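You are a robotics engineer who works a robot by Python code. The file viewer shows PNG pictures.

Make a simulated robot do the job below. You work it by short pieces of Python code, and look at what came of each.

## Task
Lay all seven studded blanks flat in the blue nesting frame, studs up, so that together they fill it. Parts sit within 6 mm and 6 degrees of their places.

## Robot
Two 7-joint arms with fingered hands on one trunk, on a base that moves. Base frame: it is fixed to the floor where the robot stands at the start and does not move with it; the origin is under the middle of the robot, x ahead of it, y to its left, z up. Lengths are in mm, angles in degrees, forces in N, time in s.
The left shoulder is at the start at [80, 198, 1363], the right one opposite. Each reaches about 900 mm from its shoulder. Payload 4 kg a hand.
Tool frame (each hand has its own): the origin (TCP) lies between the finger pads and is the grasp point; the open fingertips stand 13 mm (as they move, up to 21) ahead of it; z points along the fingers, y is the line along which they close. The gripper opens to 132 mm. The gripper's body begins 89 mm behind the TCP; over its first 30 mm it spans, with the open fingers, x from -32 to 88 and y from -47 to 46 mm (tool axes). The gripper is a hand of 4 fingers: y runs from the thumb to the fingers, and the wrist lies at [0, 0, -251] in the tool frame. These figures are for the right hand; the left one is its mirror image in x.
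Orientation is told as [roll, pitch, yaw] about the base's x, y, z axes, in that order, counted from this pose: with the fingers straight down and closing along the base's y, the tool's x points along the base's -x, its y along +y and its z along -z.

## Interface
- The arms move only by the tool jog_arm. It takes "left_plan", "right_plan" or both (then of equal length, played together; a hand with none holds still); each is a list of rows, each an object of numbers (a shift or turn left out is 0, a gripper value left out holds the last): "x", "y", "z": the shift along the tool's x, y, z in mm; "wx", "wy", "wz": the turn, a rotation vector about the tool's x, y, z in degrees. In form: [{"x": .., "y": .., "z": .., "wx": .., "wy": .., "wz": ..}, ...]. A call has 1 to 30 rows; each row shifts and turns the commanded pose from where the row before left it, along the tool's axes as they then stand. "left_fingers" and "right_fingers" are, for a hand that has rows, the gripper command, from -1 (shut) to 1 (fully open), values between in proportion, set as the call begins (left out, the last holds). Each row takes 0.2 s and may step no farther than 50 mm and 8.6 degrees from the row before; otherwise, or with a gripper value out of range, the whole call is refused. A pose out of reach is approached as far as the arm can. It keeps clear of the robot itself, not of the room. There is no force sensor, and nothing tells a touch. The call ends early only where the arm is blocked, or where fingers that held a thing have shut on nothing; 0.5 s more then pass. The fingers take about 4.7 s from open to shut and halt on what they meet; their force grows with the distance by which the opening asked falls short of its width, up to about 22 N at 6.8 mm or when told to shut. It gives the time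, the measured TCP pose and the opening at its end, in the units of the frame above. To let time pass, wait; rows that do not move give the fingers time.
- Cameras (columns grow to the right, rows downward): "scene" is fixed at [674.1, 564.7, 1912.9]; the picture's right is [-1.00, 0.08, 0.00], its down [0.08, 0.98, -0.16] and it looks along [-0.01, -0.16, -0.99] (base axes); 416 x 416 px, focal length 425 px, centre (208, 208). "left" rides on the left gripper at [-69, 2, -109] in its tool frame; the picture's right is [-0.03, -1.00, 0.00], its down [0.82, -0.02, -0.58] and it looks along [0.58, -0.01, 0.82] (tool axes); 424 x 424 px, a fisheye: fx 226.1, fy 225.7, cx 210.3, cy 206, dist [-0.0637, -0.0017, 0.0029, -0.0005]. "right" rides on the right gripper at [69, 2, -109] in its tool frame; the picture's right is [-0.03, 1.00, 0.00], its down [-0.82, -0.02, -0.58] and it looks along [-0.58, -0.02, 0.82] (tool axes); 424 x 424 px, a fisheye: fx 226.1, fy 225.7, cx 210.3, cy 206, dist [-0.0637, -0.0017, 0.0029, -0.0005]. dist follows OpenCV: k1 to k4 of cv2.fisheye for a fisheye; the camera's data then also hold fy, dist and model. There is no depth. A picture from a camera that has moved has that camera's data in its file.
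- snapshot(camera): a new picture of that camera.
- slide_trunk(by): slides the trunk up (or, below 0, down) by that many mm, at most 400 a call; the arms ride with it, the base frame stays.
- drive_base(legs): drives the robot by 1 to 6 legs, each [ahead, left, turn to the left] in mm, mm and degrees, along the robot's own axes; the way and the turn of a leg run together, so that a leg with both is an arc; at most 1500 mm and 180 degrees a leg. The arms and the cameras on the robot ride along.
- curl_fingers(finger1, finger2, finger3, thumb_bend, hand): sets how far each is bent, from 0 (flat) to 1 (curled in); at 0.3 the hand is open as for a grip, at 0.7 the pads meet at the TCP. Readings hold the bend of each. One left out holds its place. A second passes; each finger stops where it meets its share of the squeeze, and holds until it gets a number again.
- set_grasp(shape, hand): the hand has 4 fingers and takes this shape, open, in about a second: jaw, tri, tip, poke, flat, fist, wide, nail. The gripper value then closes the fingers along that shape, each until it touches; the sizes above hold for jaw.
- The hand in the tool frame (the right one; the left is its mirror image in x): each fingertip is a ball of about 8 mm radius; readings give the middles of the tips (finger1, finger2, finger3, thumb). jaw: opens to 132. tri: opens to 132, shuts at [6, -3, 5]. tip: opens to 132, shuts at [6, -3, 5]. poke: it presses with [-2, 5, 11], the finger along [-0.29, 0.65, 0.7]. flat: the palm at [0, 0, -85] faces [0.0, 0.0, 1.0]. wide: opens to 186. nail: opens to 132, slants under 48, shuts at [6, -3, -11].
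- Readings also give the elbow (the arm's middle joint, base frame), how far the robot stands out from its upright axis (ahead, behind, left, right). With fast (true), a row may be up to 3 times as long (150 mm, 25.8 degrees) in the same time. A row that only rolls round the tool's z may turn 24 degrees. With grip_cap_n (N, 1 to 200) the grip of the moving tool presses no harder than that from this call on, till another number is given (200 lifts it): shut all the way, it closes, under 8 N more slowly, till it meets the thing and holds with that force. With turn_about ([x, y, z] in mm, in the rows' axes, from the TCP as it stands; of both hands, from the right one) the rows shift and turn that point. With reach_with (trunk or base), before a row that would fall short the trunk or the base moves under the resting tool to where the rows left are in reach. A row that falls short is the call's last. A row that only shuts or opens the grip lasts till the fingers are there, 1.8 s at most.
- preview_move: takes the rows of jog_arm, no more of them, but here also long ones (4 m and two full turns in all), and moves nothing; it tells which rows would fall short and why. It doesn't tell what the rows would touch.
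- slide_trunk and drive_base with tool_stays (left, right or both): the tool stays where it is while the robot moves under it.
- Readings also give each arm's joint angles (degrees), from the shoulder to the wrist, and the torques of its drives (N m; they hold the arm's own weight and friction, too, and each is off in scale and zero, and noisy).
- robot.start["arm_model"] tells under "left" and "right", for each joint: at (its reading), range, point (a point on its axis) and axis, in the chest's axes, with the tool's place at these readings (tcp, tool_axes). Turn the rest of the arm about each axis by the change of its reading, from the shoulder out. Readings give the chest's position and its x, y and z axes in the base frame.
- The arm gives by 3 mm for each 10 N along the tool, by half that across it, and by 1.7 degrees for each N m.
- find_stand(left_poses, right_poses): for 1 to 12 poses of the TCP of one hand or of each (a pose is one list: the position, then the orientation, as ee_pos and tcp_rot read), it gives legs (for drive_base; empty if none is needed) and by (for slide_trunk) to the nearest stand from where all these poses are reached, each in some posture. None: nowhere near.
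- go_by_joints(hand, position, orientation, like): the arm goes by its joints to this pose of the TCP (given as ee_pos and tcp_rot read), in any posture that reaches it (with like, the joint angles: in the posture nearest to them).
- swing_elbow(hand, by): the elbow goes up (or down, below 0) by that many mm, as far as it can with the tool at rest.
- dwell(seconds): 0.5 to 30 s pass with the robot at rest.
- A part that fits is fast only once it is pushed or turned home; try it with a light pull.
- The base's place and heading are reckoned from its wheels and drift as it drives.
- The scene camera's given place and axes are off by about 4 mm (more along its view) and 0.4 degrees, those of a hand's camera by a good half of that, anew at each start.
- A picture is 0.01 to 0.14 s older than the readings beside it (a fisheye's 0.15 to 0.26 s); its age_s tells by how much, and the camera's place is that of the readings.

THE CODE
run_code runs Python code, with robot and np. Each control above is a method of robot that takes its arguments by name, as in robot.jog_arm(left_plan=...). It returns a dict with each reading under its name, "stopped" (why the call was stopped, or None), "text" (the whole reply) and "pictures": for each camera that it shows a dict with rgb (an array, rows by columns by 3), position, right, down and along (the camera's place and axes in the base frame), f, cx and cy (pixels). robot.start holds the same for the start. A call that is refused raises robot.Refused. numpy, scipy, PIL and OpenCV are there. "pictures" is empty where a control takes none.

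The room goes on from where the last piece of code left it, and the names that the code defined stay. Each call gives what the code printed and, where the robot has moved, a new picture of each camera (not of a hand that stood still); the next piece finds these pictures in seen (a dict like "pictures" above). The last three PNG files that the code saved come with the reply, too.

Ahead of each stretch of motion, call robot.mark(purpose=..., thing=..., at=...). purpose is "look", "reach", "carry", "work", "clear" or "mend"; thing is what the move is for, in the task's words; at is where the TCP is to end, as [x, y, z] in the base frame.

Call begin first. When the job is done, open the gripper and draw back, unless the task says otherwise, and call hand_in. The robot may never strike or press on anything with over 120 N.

Request:
begin()

```text
The code runs in /workdir/runs/start0.
time: 0.0
left_ee_pos: [356.5, 393.1, 986.7]
left_tcp_rot: [0.1, 0.0, -0.1]
left_finger_gap: 132.0
left_shape: jaw
left_bend: [0.3, 0.3, 0.3, 0.3]
left_fingertips: [[-17.3, 74.0, 5.0], [17.5, 73.8, 4.7], [17.7, -73.9, 5.3], [-18.1, -74.5, 4.5]]
left_joint angles: [35.2, -40.8, 89.8, 63.9, 60.3, -148.2, 115.0]
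left_joint torques: [0.73, 6.65, 10.89, 4.99, -0.06, 0.23, -0.14]
left_elbow: [113.9, 222.3, 1150.8]
right_ee_pos: [452.0, 77.0, 986.3]
right_tcp_rot: [0.0, 0.1, 0.0]
right_finger_gap: 131.8
right_shape: jaw
right_bend: [0.3, 0.3, 0.3, 0.3]
right_fingertips: [[18.5, 73.6, 4.4], [-18.0, 74.2, 5.3], [-17.5, -74.2, 4.8], [18.2, -73.6, 5.3]]
right_joint angles: [-36.4, 6.0, 48.1, 64.0, 105.7, 163.9, 52.2]
right_joint torques: [0.37, 14.37, 13.15, 6.06, 0.02, 0.16, 0.1]
right_elbow: [221.3, -94.9, 1130.1]
trunk travel left (down, up): [-773.0, 67.0]
robot x, y, heading: [1.3, 3.6, 0.0]
stands out: [513.0, 275.0, 476.0, 291.0]
chest position: [2.7, 1.2, 1363.5]
chest axes: [[1.0, 0.0, -0.0016], [0.0, 1.0, -0.0011], [0.0016, 0.0011, 1.0]]
at 0 s; pictures: scene, right, left
```

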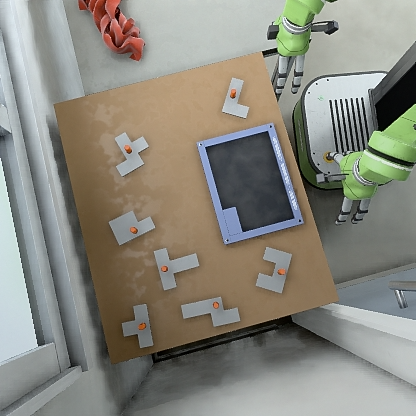

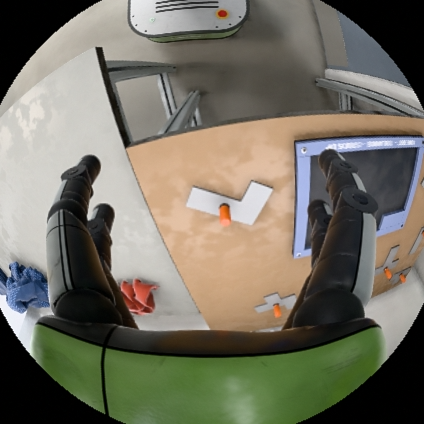

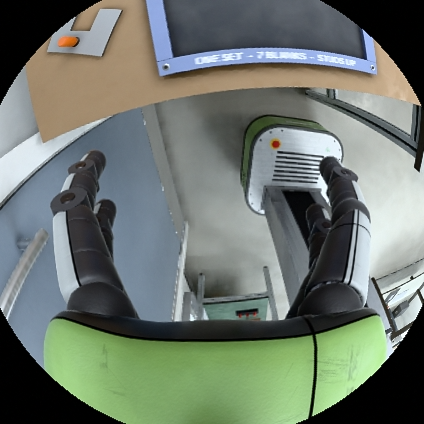

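```python
import cv2, json
from PIL import Image
S=robot.start
print(S.keys())
for k,p in S['pictures'].items():
    print(k,{a:(b if a!='rgb' else b.shape) for a,b in p.items()})
    Image.fromarray(p['rgb']).resize((p['rgb'].shape[1]*3,p['rgb'].shape[0]*3),Image.LANCZOS).save(k+'0.png')
print(S['arm_model'])
print([m for m in dir(robot) if not m.startswith('_')])
```

```text
dict_keys(['stopped', 'text', 'time', 'left_ee_pos', 'left_tcp_rot', 'left_finger_gap', 'left_shape', 'left_bend', 'left_fingertips', 'left_joint angles', 'left_joint torques', 'left_elbow', 'right_ee_pos', 'right_tcp_rot', 'right_finger_gap', 'right_shape', 'right_bend', 'right_fingertips', 'right_joint angles', 'right_joint torques', 'right_elbow', 'trunk travel left (down, up)', 'robot x, y, heading', 'stands out', 'chest position', 'chest axes', 'pictures', 'arm_model'])
scene {'position': array([ 674.1,  564.7, 1912.9]), 'right': array([-0.9969,  0.0786,  0.    ]), 'down': array([ 0.0776,  0.9839, -0.161 ]), 'along': array([-0.0127, -0.1605, -0.987 ]), 'f': 424.9, 'cx': 208.0, 'cy': 208.0, 'age_s': 0.031, 'rgb': (416, 416, 3)}
right {'position': array([ 384.1,   79.2, 1095.6]), 'right': array([ 2.430e-02,  9.997e-01, -6.000e-04]), 'down': array([ 0.8164, -0.0195,  0.5772]), 'along': array([ 0.577 , -0.0145, -0.8167]), 'f': 226.1, 'cx': 210.3, 'cy': 206.0, 'fy': 225.7, 'dist': array([-0.0637, -0.0017,  0.0029, -0.0005]), 'model': 'fisheye', 'age_s': 0.203, 'rgb': (424, 424, 3)}
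left {'position': array([ 425.5,  394.2, 1094.3]), 'right': array([ 0.0227, -0.9997, -0.0022]), 'down': array([-0.8157, -0.0198,  0.578 ]), 'along': array([-0.578 , -0.0114, -0.816 ]), 'f': 226.1, 'cx': 210.3, 'cy': 206.0, 'fy': 225.7, 'dist': array([-0.0637, -0.0017,  0.0029, -0.0005]), 'model': 'fisheye', 'age_s': 0.237, 'rgb': (424, 424, 3)}
{'left': {'at': [35.22, -40.77, 89.81, 63.91, 60.27, -148.23, 115.04], 'range': [[-107.0, 107.0], [-66.0, 124.0], [-26.0, 95.0], [2.0, 147.0], [-164.0, 164.0], [-164.0, 164.0], [-172.0, 172.0]], 'point': [[77.6, 195.9, 100.5], [77.8, 196.0, 0.5], [-11.6, 132.9, -126.9], [111.4, 219.8, -209.5], [196.4, 279.7, -204.4], [352.3, 389.8, -123.1], [352.5, 390.1, -193.1]], 'axis': [[-0.0016, -0.0011, 1.0], [0.5767, -0.817, 0.0], [0.5767, -0.817, 0.0], [0.5767, -0.817, 0.0], [-0.7517, -0.5306, -0.3918], [-0.3691, -0.786, 0.4959], [-0.0032, -0.0039, 1.0]], 'slides': [False, False, False, False, False, False, False], 'tcp': [353.1, 390.8, -374.5], 'tool_axes': [[-1.0, 0.0013, -0.0032], [0.0013, 1.0, 0.0039], [0.0032, 0.0039, -1.0]]}, 'right': {'at': [-36.41, 6.05, 48.07, 64.01, 105.75, 163.94, 52.16], 'range': [[-107.0, 107.0], [-66.0, 124.0], [-26.0, 95.0], [2.0, 147.0], [-164.0, 164.0], [-164.0, 164.0], [-172.0, 172.0]], 'point': [[77.6, -199.1, 100.1], [77.8, -199.0, 0.0], [92.3, -188.4, -166.9], [218.9, -95.0, -235.9], [301.9, -33.8, -221.4], [449.0, 74.7, -123.3], [449.2, 74.8, -193.3]], 'axis': [[0.0016, 0.0011, -1.0], [0.5935, -0.8048, 0.0001], [0.5935, -0.8048, 0.0001], [0.5935, -0.8048, 0.0001], [0.7091, 0.5229, 0.4731], [0.5325, 0.6846, -0.4977], [0.0025, 0.0017, -1.0]], 'slides': [False, False, False, False, False, False, False], 'tcp': [449.6, 75.1, -374.6], 'tool_axes': [[-1.0, 0.0001, -0.0025], [0.0001, 1.0, 0.0017], [0.0025, 0.0017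, -1.0]]}}
['Refused', 'start']
at 0 s; pictures: scene0.png, right0.png, left0.png
```

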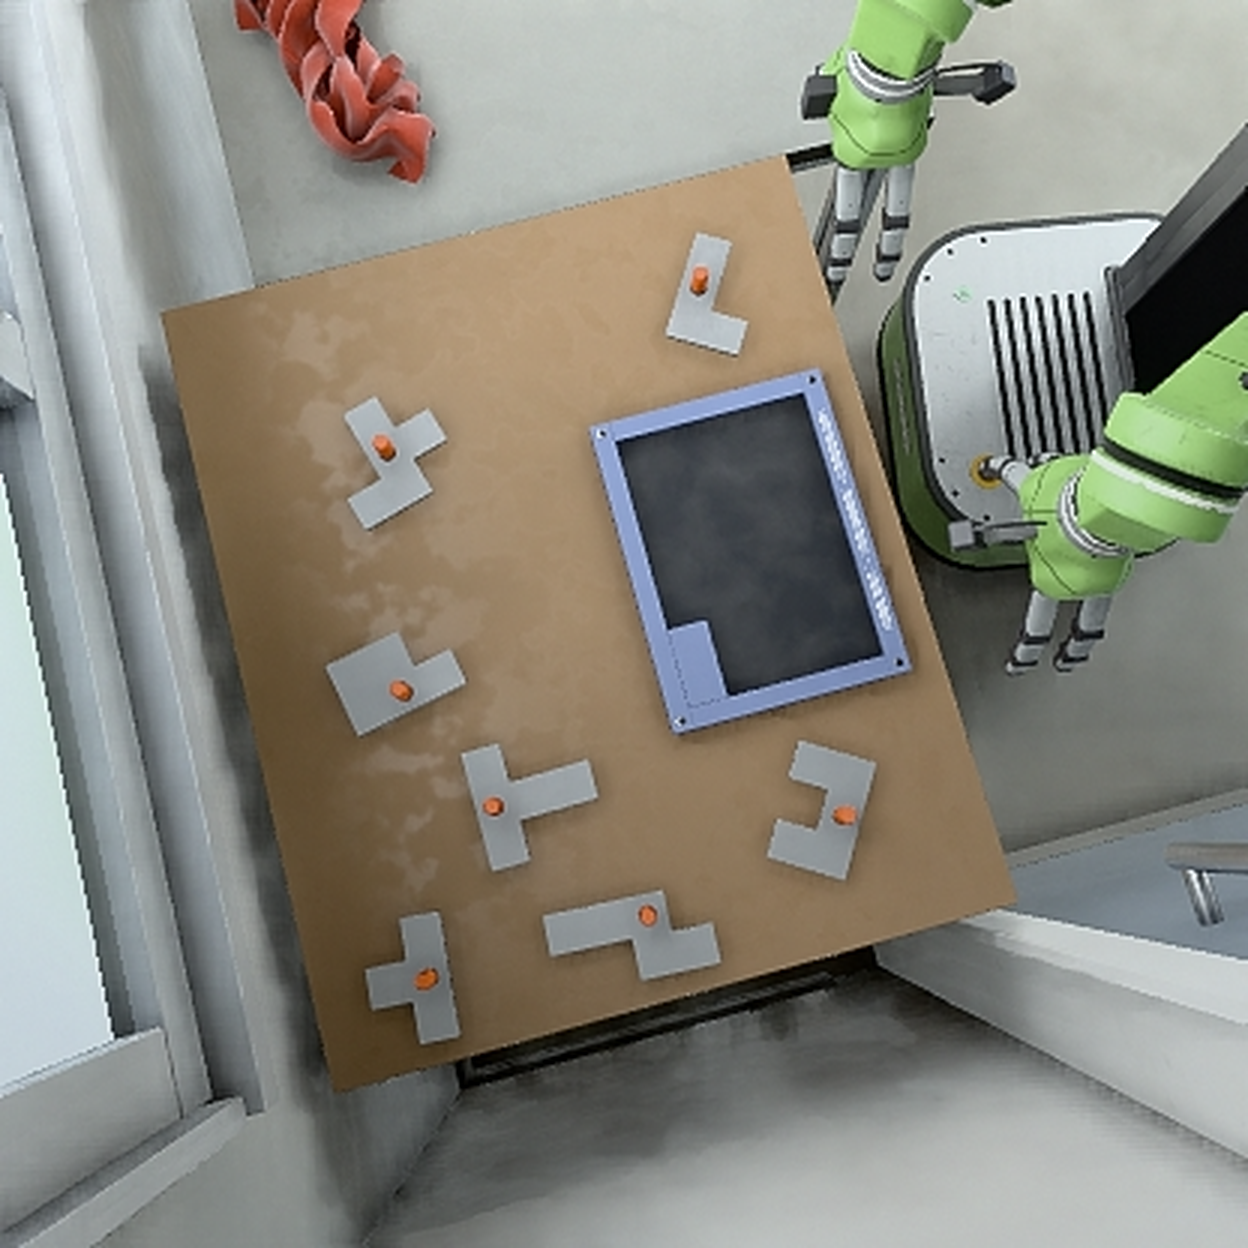

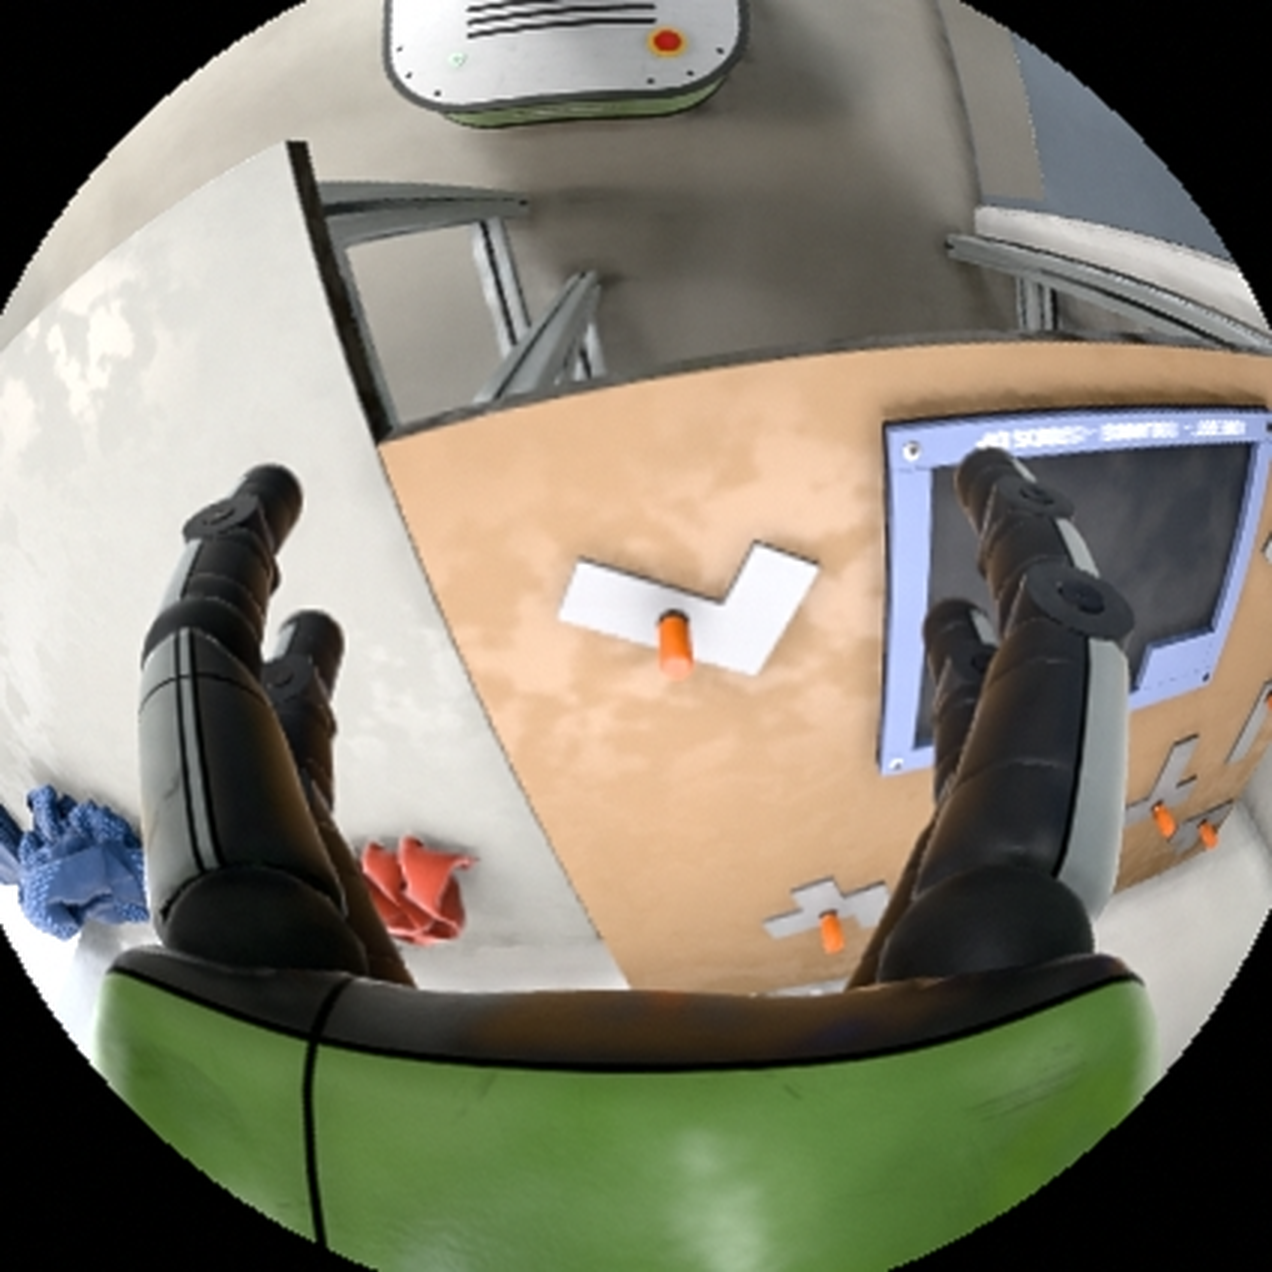

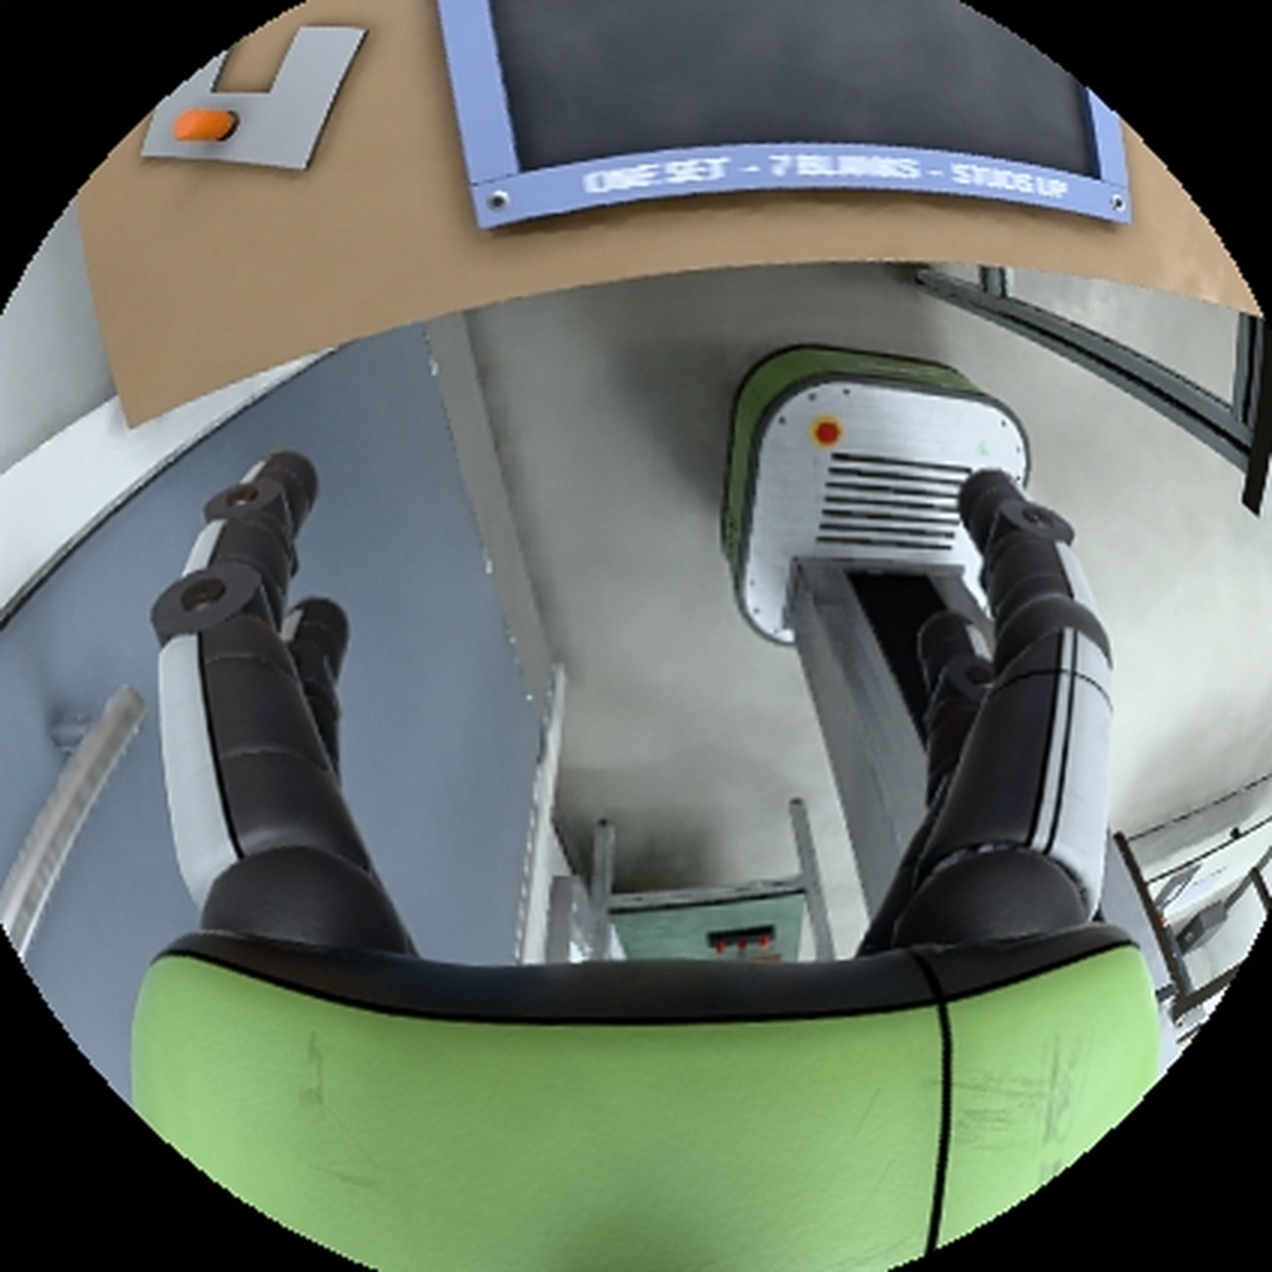

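```python
from scipy.spatial.transform import Rotation as Rot
from scipy.optimize import least_squares
def Rcam(p):
    R=np.stack([p['right'],p['down'],p['along']],1).astype(float)
    U,_,Vt=np.linalg.svd(R); return U@Vt
def proj(p,X):
    X=np.asarray(X,float); sh=X.shape[:-1]
    c=(X.reshape(-1,3)-p['position'])@Rcam(p)
    if p.get('model')=='fisheye':
        r=np.hypot(c[:,0],c[:,1]); th=np.arctan2(r,c[:,2]); k=p['dist']
        td=th*(1+k[0]*th**2+k[1]*th**4+k[2]*th**6+k[3]*th**8)
        s=td/np.maximum(r,1e-9)
        uv=np.stack([p['f']*c[:,0]*s+p['cx'],p['fy']*c[:,1]*s+p['cy']],1)
    else:
        uv=np.stack([p['f']*c[:,0]/c[:,2]+p['cx'],p['f']*c[:,1]/c[:,2]+p['cy']],1)
    return uv.reshape(sh+(2,))
def ray(p,uv):
    u,v=uv
    if p.get('model')=='fisheye':
        x=(u-p['cx'])/p['f']; y=(v-p['cy'])/p['fy']; td=np.hypot(x,y); k=p['dist']; th=td
        for _ in range(30):
            th=td/(1+k[0]*th**2+k[1]*th**4+k[2]*th**6+k[3]*th**8)
        d=np.array([np.sin(th)*x/td,np.sin(th)*y/td,np.cos(th)])
    else:
        d=np.array([(u-p['cx'])/p['f'],(v-p['cy'])/p['f'],1]); d/=np.linalg.norm(d)
    return Rcam(p)@d
def onz(p,uv,z):
    d=ray(p,uv); return p['position']+d*(z-p['position'][2])/d[2]
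def tri(obs):
    A=np.zeros((3,3));b=np.zeros(3)
    for p,uv in obs:
        d=ray(p,uv);M=np.eye(3)-np.outer(d,d);A+=M;b+=M@p['position']
    X=np.linalg.solve(A,b)
    return X,[np.round(proj(p,X)-uv,1) for p,uv in obs]
def snap(cam,n=4):
    ps=[robot.snapshot(camera=cam)['pictures'][cam] for _ in range(n)]
    p=dict(ps[-1]); p['rgb']=np.mean([q['rgb'].astype(np.float32) for q in ps],0)
    return p
P0={c:snap(c,6) for c in ['scene','left','right']}
for c in P0: print(c,P0[c]['position'],P0[c]['along'])
sc,L,R=P0['scene'],P0['left'],P0['right']
f=lambda u,v:np.array([(u+.5)/3-.5,(v+.5)/3-.5])
print(tri([(sc,f(812,379)),(R,f(911,451)),(L,f(1118,203))]))
print(tri([(R,f(911,451)),(L,f(1118,203))]))
print(tri([(sc,f(900,662)),(L,f(497,201))]))
print(tri([(sc,f(601,433)),(R,f(896,765))]))
print(tri([(sc,f(681,721)),(R,f(1208,677))]))
print('L')
for a,b in [((698,232),(558,619)),((732,241),(580,559)),((666,333),(757,675)),((738,355),(819,567)),((748,321),(757,542)),((713,310),(724,603))]:
    print(tri([(sc,f(*a)),(R,f(*b))]))
print('stud',tri([(sc,f(701,275)),(R,f(677,668))]))
print('U')
for a,b in [((876,763),(306,168)),((843,880),(142,155)),((799,741),(366,29))]:
    print(tri([(sc,f(*a)),(L,f(*b))]))
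print('corner',tri([(sc,f(785,156)),(R,f(380,445))]),tri([(sc,f(1016,903)),(L,f(130,428))]))
```

```text
scene [ 674.1  564.7 1912.9] [-0.0127 -0.1605 -0.987 ]
left [ 425.5  394.2 1094.3] [-0.578  -0.0114 -0.816 ]
right [ 384.1   79.2 1095.6] [ 0.577  -0.0145 -0.8167]
(array([477.35781208, 189.24121748, 850.77119846]), [array([1.4, 0.3]), array([-1.4,  1.2]), array([-0.3, -1.2])])
(array([475.13655672, 190.16198858, 852.57069291]), [array([-0. ,  0.2]), array([-0.1,  0.1])])
(array([431.67510721, 441.81680192, 849.33548107]), [array([0.2, 0.2]), array([ 0.4, -0.5])])
(array([666.72938621, 223.83364405, 849.8062723 ]), [array([0.5, 0.6]), array([-0.9,  0.7])])
(array([617.5293197 , 478.48021924, 854.12529454]), [array([1.2, 0.6]), array([-0.9,  1.1])])
L
(array([566.25058287,  38.98623055, 837.66299376]), [array([0.2, 0.4]), array([-0.7,  0.4])])
(array([535.78373974,  50.36026363, 836.1135545 ]), [array([0.4, 0.8]), array([-1.4,  1. ])])
(array([602.1731048 , 134.24570844, 840.31947511]), [array([0.6, 0.8]), array([-1.3,  1.1])])
(array([540.21193015, 158.62835816, 839.16553087]), [array([0.6, 0.6]), array([-1.2,  1.1])])
(array([527.99144597, 128.22216475, 838.63086218]), [array([0.8, 0.8]), array([-1.6,  1.5])])
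(array([558.79301114, 115.39598667, 839.42728904]), [array([0.5, 0.7]), array([-1.3,  1. ])])
stud (array([570.53341474,  93.68717551, 869.54953422]), [array([0.1, 0.1]), array([-0.3,  0.2])])
U
(array([459.24229327, 523.66423721, 838.33641686]), [array([0.1, 0.1]), array([ 0.1, -0.2])])
(array([496.59810444, 617.54887818, 837.77808254]), [array([0.3, 0.1]), array([ 0.2, -0.5])])
(array([521.70387998, 500.09764365, 836.48960625]), [array([0.1, 0. ]), array([ 0.1, -0.1])])
corner (array([478.58674068, -36.82641403, 823.04909167]), [array([0.1, 0.2]), array([-0.4,  0.2])]) (array([355.23405489, 647.2063113 , 834.97547676]), [array([ 0.3, -0. ]), array([-0. , -0.5])])
at 0 s; pictures: none, as the robot has not moved
```

```python
def rect(p,z,c,ang,w,h,s=3):
    # picture right = u axis(ang), picture up = v axis (right-handed view from above)
    a=np.radians(ang);U=np.array([np.cos(a),np.sin(a)]);V=np.array([-np.sin(a),np.cos(a)])
    us=(np.arange(int(w*s))+.5)/s-w/2; vs=h/2-(np.arange(int(h*s))+.5)/s
    uu,vv=np.meshgrid(us,vs)
    X=np.dstack([c[0]+uu*U[0]+vv*V[0],c[1]+uu*U[1]+vv*V[1],np.full_like(uu,z)])
    m=proj(p,X).astype(np.float32)
    return cv2.remap(p['rgb'].astype(np.float32),m[...,0],m[...,1],cv2.INTER_CUBIC)
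def save(im,n): Image.fromarray(np.clip(im,0,255).astype(np.uint8)).save(n)
save(rect(sc,839,(720,380),-90,900,780,1.5),'a.png')
save(rect(sc,850,(550,335),-79.5,340,280,3.5),'b.png')
save(np.vstack([rect(R,850,(550,335),-79.5,340,280,2.5),rect(L,850,(550,335),-79.5,340,280,2.5)]),'c.png')
for uv in [(590,425),(820,368),(912,670),(676,734),(618,441),(802,394),(882,655),(731,695),(707,620),(668,630)]:
    print(uv,onz(sc,f(*uv),850).round(1))
for uv in [(162,315),(785,156),(1016,903),(336,1091)]:
    print(uv,onz(sc,f(*uv),835).round(1))
```

```text
(590, 425) [676.9 214.3 850. ]
(820, 368) [472.7 178.5 850. ]
(912, 670) [423.1 449.  850. ]
(676, 734) [625.3 486.9 850. ]
(618, 441) [653.8 230.6 850. ]
(802, 394) [490.8 200.8 850. ]
(882, 655) [446.8 434.4 850. ]
(731, 695) [576.6 458.  850. ]
(707, 620) [591. 393. 850.]
(668, 630) [624.6 399.  850. ]
(162, 315) [1050.    77.6  835. ]
(785, 156) [480.8 -30.9 835. ]
(1016, 903) [356.1 647.2 835. ]
(336, 1091) [923.2 751.6 835. ]
at 0 s; pictures: a.png, b.png, c.png
```

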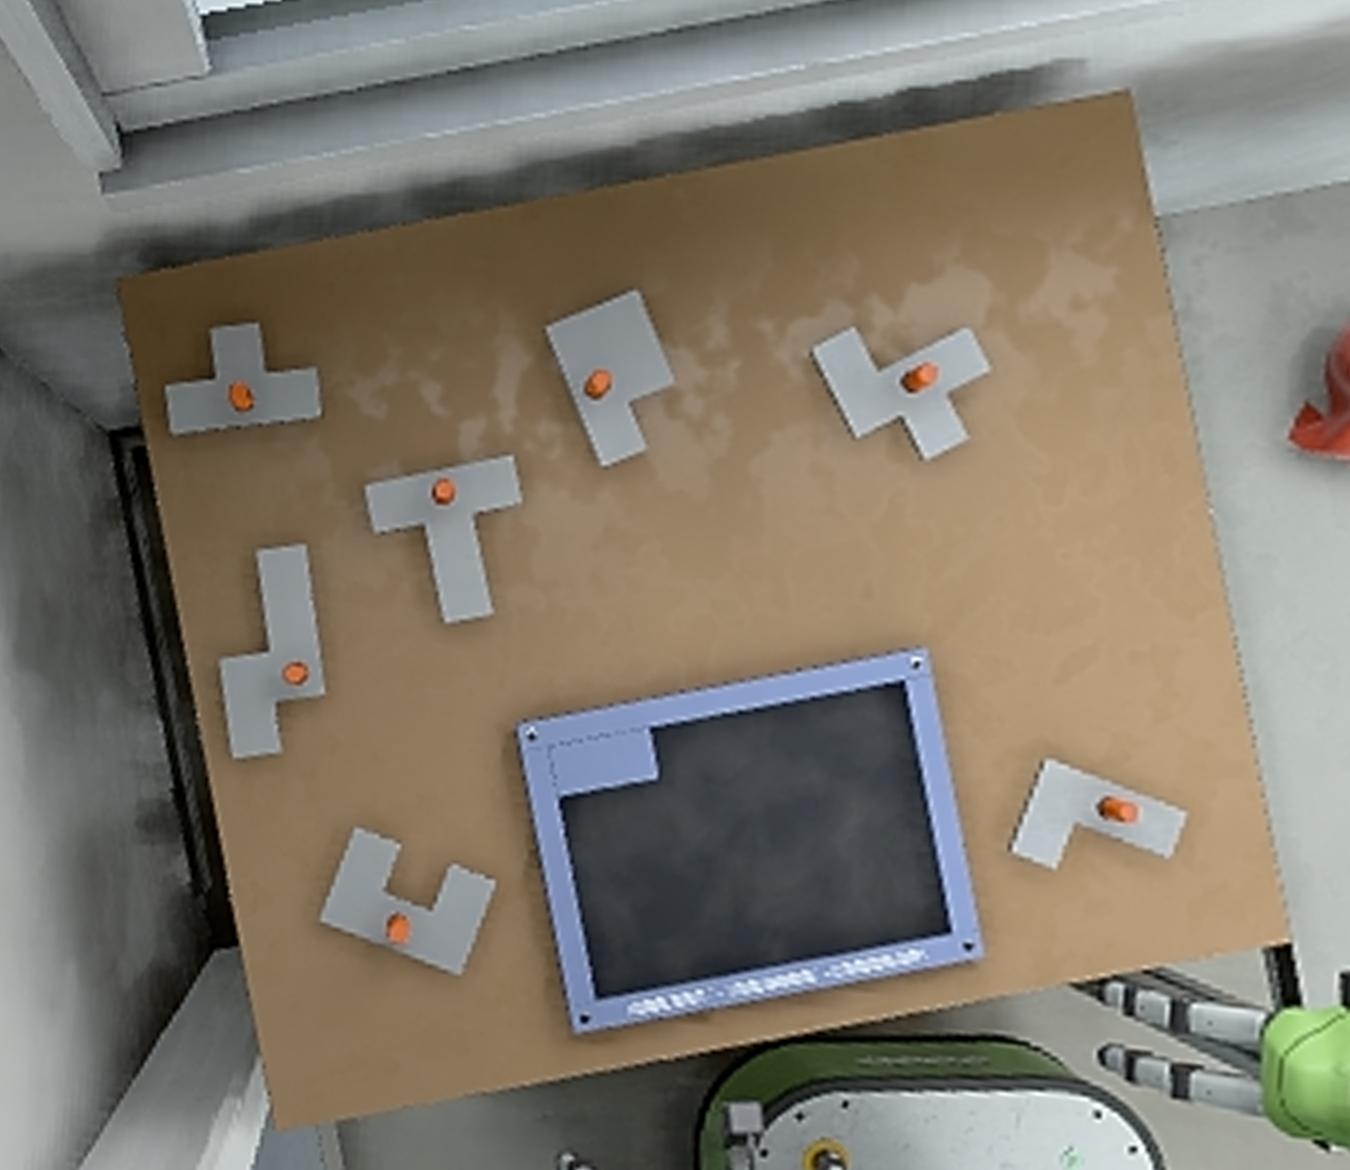

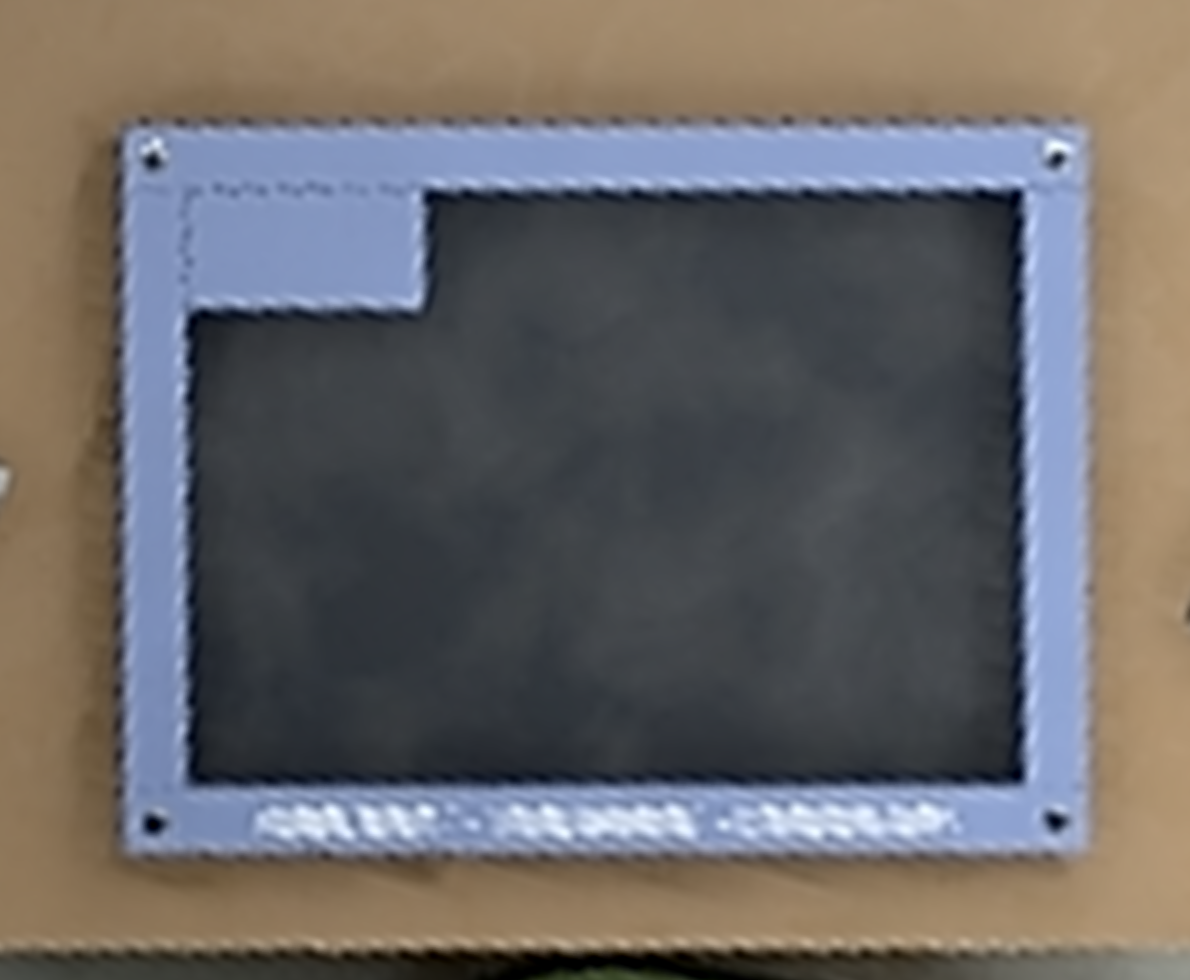

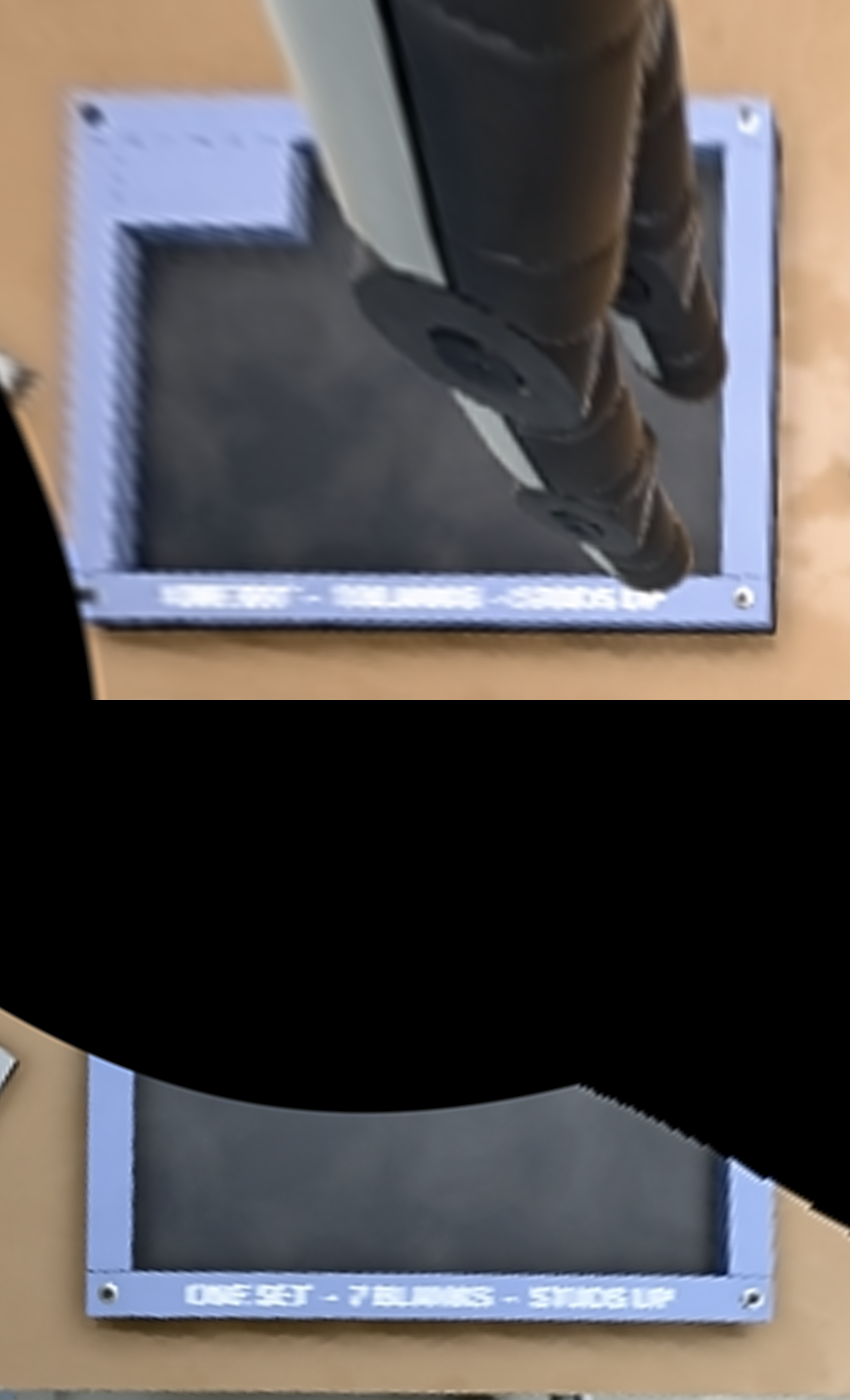

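```python
SH={'T4':[(0,0),(-1,0),(1,0),(0,1)],
'T5':[(0,0),(-1,0),(1,0),(0,-1),(0,-2)],
'N':[(0,0),(0,1),(0,2),(-1,0),(-1,-1)],
'U':[(0,0),(-1,0),(1,0),(-1,1),(1,1)],
'P':[(0,0),(0,1),(1,1),(1,0),(0,-1)],
'F':[(0,0),(1,0),(0,-1),(-1,0),(-1,1)],
'L':[(0,0),(-1,0),(1,0),(-1,-1)]}
board={(i,j) for i in range(7) for j in range(5)}-{(0,4),(1,4)}
def rot(c,k):
    x,y=c
    for _ in range(k%4): x,y=-y,x
    return x,y
pl={n:[(k,(i,j),frozenset((i+rot(c,k)[0],j+rot(c,k)[1]) for c in s)) for k in range(4) for i in range(7) for j in range(5)] for n,s in SH.items()}
pl={n:[q for q in v if q[2]<=board] for n,v in pl.items()}
sols=[]
def rec(free,left,cur):
    if not left: sols.append(dict(cur));return
    c=min(free)
    for n in left:
        for q in pl[n]:
            if c in q[2] and q[2]<=free: rec(free-q[2],[m for m in left if m!=n],cur+[(n,q)])
rec(frozenset(board),list(SH),[])
for s in sols:
    print({n:q[:2] for n,q in s.items()})
    for j in range(4,-1,-1):
        print(' '.join(next(((n+('*' if q[1]==(i,j) else '')).ljust(3) for n,q in s.items() if (i,j) in q[2]),'## ') for i in range(7)))
def a2w(u,v): return np.array([720+(390-v/1.5),380-(u/1.5-450)])
init={'T4':(243,401,6),'T5':(443,494,11),'N':(298,674,8),'U':(400,925,-21),'P':(597,388,22),'F':(913,381,28),'L':(1107,809,-21)}
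PP={n:np.r_[a2w(u,v),a-90] for n,(u,v,a) in init.items()}
print(PP)
def crop(p,c,r,s):
    im=p['rgb'].astype(np.float32)
    M=np.array([[s,0,-s*(c[0]-r)],[0,s,-s*(c[1]-r)]],float)
    return cv2.warpAffine(im,M,(int(2*r*s),int(2*r*s)),flags=cv2.INTER_CUBIC)
save(np.hstack([crop(R,(228,205),52,7),crop(L,(85,40),52,7)]),'a.png')
```

```text
{'U': (3, (0, 1)), 'T5': (3, (2, 3)), 'N': (3, (2, 0)), 'F': (2, (4, 1)), 'T4': (3, (3, 3)), 'P': (3, (5, 4)), 'L': (3, (6, 1))}
##  ##  T5  T4  P   P*  P  
T5  T5  T5* T4* T4  P   P  
U   U   T5  T4  F   L   L  
U*  N   N   F   F*  F   L* 
U   U   N*  N   N   F   L  
{'T4': array([842.66666667, 668.        , -84.        ]), 'T5': array([780.66666667, 534.66666667, -79.        ]), 'N': array([660.66666667, 631.33333333, -82.        ]), 'U': array([ 493.33333333,  563.33333333, -111.        ]), 'P': array([851.33333333, 432.        , -68.        ]), 'F': array([856.        , 221.33333333, -62.        ]), 'L': array([ 570.66666667,   92.        , -111.        ])}
at 0 s; pictures: a.png
```

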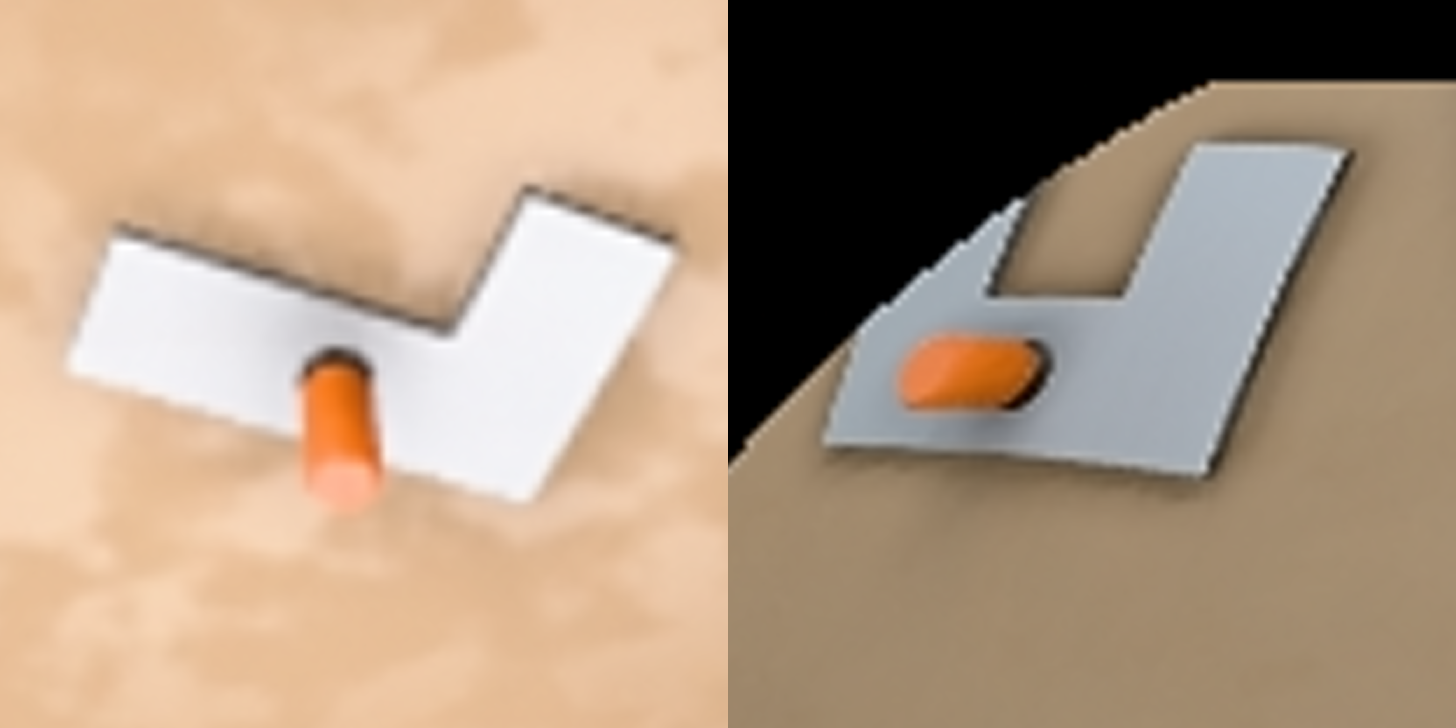

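```python
from scipy.ndimage import map_coordinates, gaussian_filter1d
SOL={n:q[:2] for n,q in sols[0].items()}
def outline(cells):
    cs=set(cells);E={}
    for x,y in cs:
        if (x,y-1) not in cs:E[(x-.5,y-.5)]=(x+.5,y-.5)
        if (x+1,y) not in cs:E[(x+.5,y-.5)]=(x+.5,y+.5)
        if (x,y+1) not in cs:E[(x+.5,y+.5)]=(x-.5,y+.5)
        if (x-1,y) not in cs:E[(x-.5,y+.5)]=(x-.5,y-.5)
    p=min(E);V=[p]
    while E[V[-1]]!=p:V.append(E[V[-1]])
    V=np.array(V);d=np.roll(V,-1,0)-V;dp=np.roll(d,1,0)
    keep=np.abs(d-dp).sum(1)>0
    n=np.stack([d[:,1],-d[:,0]],1);npv=np.roll(n,1,0)
    return V[keep],(n+npv)[keep]
OUT={n:outline(s) for n,s in SH.items()}
OUT['in']=outline([(i-3,j-2) for i,j in board]); OUT['out']=outline([(i-3,j-2) for i in range(7) for j in range(5)])
def poly(n,c,g): V,N=OUT[n]; return V*c+N*g
def Rz(a): return Rot.from_euler('z',a,degrees=True).as_matrix()
def samples(n,step=4,margin=4):
    V=poly(n,34,18 if n=='out' else 0);ei=[];t=[]
    for i in range(len(V)):
        l=np.linalg.norm(V[(i+1)%len(V)]-V[i]);m=int((l-2*margin)/step)+1
        for s in np.linspace(margin,l-margin,m): ei.append(i);t.append(s/l)
    return np.array(ei),np.array(t)
def locpts(n,c,g,ei,t):
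    V=poly(n,c,g);W=np.roll(V,-1,0);d=(W-V)/np.linalg.norm(W-V,axis=1)[:,None]
    X=V[ei]+(W-V)[ei]*t[:,None]; D=d[ei]
    z=np.zeros((len(ei),1))
    return np.c_[X,z],np.c_[D,z],np.c_[D[:,1],-D[:,0],z]
def measure(p,X,D,N,sign=1,rng=3,thr=10,ch=(0,0,1),test=None):
    # sign=1: brighter inside
    uv=proj(p,X);tg=proj(p,X+D)-uv;tg/=np.linalg.norm(tg,axis=1)[:,None]
    nn=np.stack([tg[:,1],-tg[:,0]],1);nn*=np.sign(((proj(p,X+N)-uv)*nn).sum(1))[:,None]
    s=np.arange(-rng-2,rng+2.01,.1)
    im=p['rgb'].astype(np.float32)@np.array(ch,np.float32)
    q=uv[:,None]+nn[:,None]*s[None,:,None]
    pr=map_coordinates(im,[q[...,1],q[...,0]],order=1,mode='nearest')
    g=-sign*gaussian_filter1d(pr,5,axis=1,order=1)*10
    g[:,:20]=-1e3;g[:,-20:]=-1e3
    k=g.argmax(1);mx=g.max(1)
    m=uv+nn*s[k][:,None]
    ok=(mx>thr)&(k>21)&(k<len(s)-22)&(uv>3).all(1)&(uv<im.shape[0]-4).all(1)
    def col(o): 
        w=m+nn*o; return np.stack([map_coordinates(p['rgb'][...,i].astype(np.float32),[w[:,1],w[:,0]],order=1,mode='nearest') for i in range(3)],1)
    if p.get('model')=='fisheye': ok&=np.hypot(uv[:,0]-p['cx'],uv[:,1]-p['cy'])<225
    if test is not None: ok&=test(col(-2.5*sign),col(2.5*sign))
    return m,nn,ok
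grey=lambda a,b:(a[:,2]>100)&(a[:,0]-a[:,2]<25)&(b[:,0]-b[:,2]<110)
blue=lambda a,b:(a[:,2]>140)&(a[:,2]-a[:,0]>25)
def corr(p,d):
    q=dict(p);R0=Rcam(p);R1=R0@Rot.from_rotvec(np.radians(d[3:6])).as_matrix()
    q['position']=p['position']+R0@d[:3];q['right'],q['down'],q['along']=R1.T;return q
def draw(p,polys,s=3,box=None):
    im=cv2.resize(np.clip(p['rgb'],0,255).astype(np.uint8),None,fx=s,fy=s,interpolation=cv2.INTER_CUBIC)
    for V in polys:
        W=np.concatenate([np.linspace(V[i],V[(i+1)%len(V)],12) for i in range(len(V))])
        cv2.polylines(im,[np.round(((proj(p,W)+.5)*s-.5)*16).astype(np.int32)],True,(255,0,0),1,cv2.LINE_AA,4)
    if box: im=im[box[1]*s:box[3]*s,box[0]*s:box[2]*s]
    return im
M={'c':np.array([34.]),'g':np.array([-1.]),'gi':np.array([.5]),'go':np.array([18.5]),'zp':np.array([839.]),'zf':np.array([850.]),
   'fr':np.array([550.5,332,-79.5]),'scene':np.zeros(6),'left':np.zeros(6),'right':np.zeros(6)}
for n in PP:M[n]=PP[n].copy()
def geo(M,n,key=None):
    if n in('in','out'): q=M['fr'];return M['gi' if n=='in' else 'go'][0],Rz(q[2]),np.r_[q[:2],M['zf']]
    q=M[key or n];return M['g'][0],Rz(q[2]),np.r_[q[:2],M['zp']]
def wpoly(M,n):
    g,Rr,t=geo(M,n);V=poly(n,M['c'][0],g);return np.c_[V,np.zeros(len(V))]@Rr.T+t
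def observe(M,cam,p,n,rng):
    ei,t=samples(n,4 if n in SH else 8,5);g,Rr,T=geo(M,n);X,D,N=locpts(n,M['c'][0],g,ei,t)
    m,nn,ok=measure(corr(p,M[cam]),X@Rr.T+T,D@Rr.T,N@Rr.T,-1 if n=='in' else 1,rng,test=grey if n in SH else blue)
    return dict(cam=cam,p=p,n=n,ei=ei[ok],t=t[ok],m=m[ok],nn=nn[ok])
def resid(M,o):
    g,Rr,T=geo(M,o['n']);X,_,_=locpts(o['n'],M['c'][0],g,o['ei'],o['t'])
    return ((proj(corr(o['p'],M[o['cam']]),X@Rr.T+T)-o['m'])*o['nn']).sum(1)
PRI={'scene':np.array([3,3,6,.3,.3,.3]),'left':np.array([1.6,1.6,2.5,.18,.18,.18]),'right':np.array([1.6,1.6,2.5,.18,.18,.18])}
def bundle(M,obs,keys):
    def un(x):
        Q=dict(M);i=0
        for k in keys:Q[k]=x[i:i+len(M[k])];i+=len(M[k])
        return Q
    def F(x):
        Q=un(x);r=np.concatenate([resid(Q,o) for o in obs])/.3
        r=np.sign(r)*np.sqrt(np.log1p(r*r))*.5
        return np.concatenate([r]+[Q[k]/PRI[k] for k in keys if k in PRI])
    r=least_squares(F,np.concatenate([M[k] for k in keys]),diff_step=None,x_scale=1.0,max_nfev=40)
    return un(r.x)
views=[('scene',sc,list(SH)+['in','out']),('right',R,['L','in','out','F']),('left',L,['U','in','out'])]
for rng in (4,2.5,1.5):
    obs=[observe(M,c,p,n,rng) for c,p,ns in views for n in ns]
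    M=bundle(M,obs,list(M))
for k in M:print(k,M[k].round(2))
for o in obs:print(o['cam'],o['n'],len(o['t']),np.median(np.abs(resid(M,o))).round(2),resid(M,o).mean().round(2))
for c,p,ns in views: save(draw(corr(p,M[c]),[wpoly(M,n) for n in OUT]),c+'.png')
```

```text
c [34.09]
g [-0.71]
gi [0.32]
go [18.59]
zp [842.72]
zf [850.21]
fr [546.8  332.01 -79.84]
scene [ 0.98 -0.25 -0.73  0.04  0.13  0.39]
left [-0.22  0.99 -1.28 -0.01 -0.01 -0.09]
right [-0.15  0.04  3.24 -0.17 -0.12 -0.1 ]
T4 [840.76 665.47 -83.84]
T5 [777.69 533.   -78.83]
N [659.27 630.73 -82.87]
U [ 491.65  564.73 -111.67]
P [847.49 430.93 -68.27]
F [850.1  220.23 -63.47]
L [ 566.1    92.43 -111.41]
scene T4 73 0.1 -0.03
scene T5 87 0.1 -0.0
scene N 89 0.1 -0.05
scene U 86 0.11 -0.04
scene P 75 0.09 0.01
scene F 86 0.1 0.02
scene L 71 0.11 0.01
scene in 99 0.11 0.06
scene out 116 0.11 0.06
right L 70 0.1 0.0
right in 72 0.11 0.06
right out 88 0.2 -0.22
right F 69 0.1 0.04
left U 59 0.1 0.03
left in 41 0.1 -0.11
left out 50 0.1 0.06
at 0 s; pictures: scene.png, right.png, left.png
```

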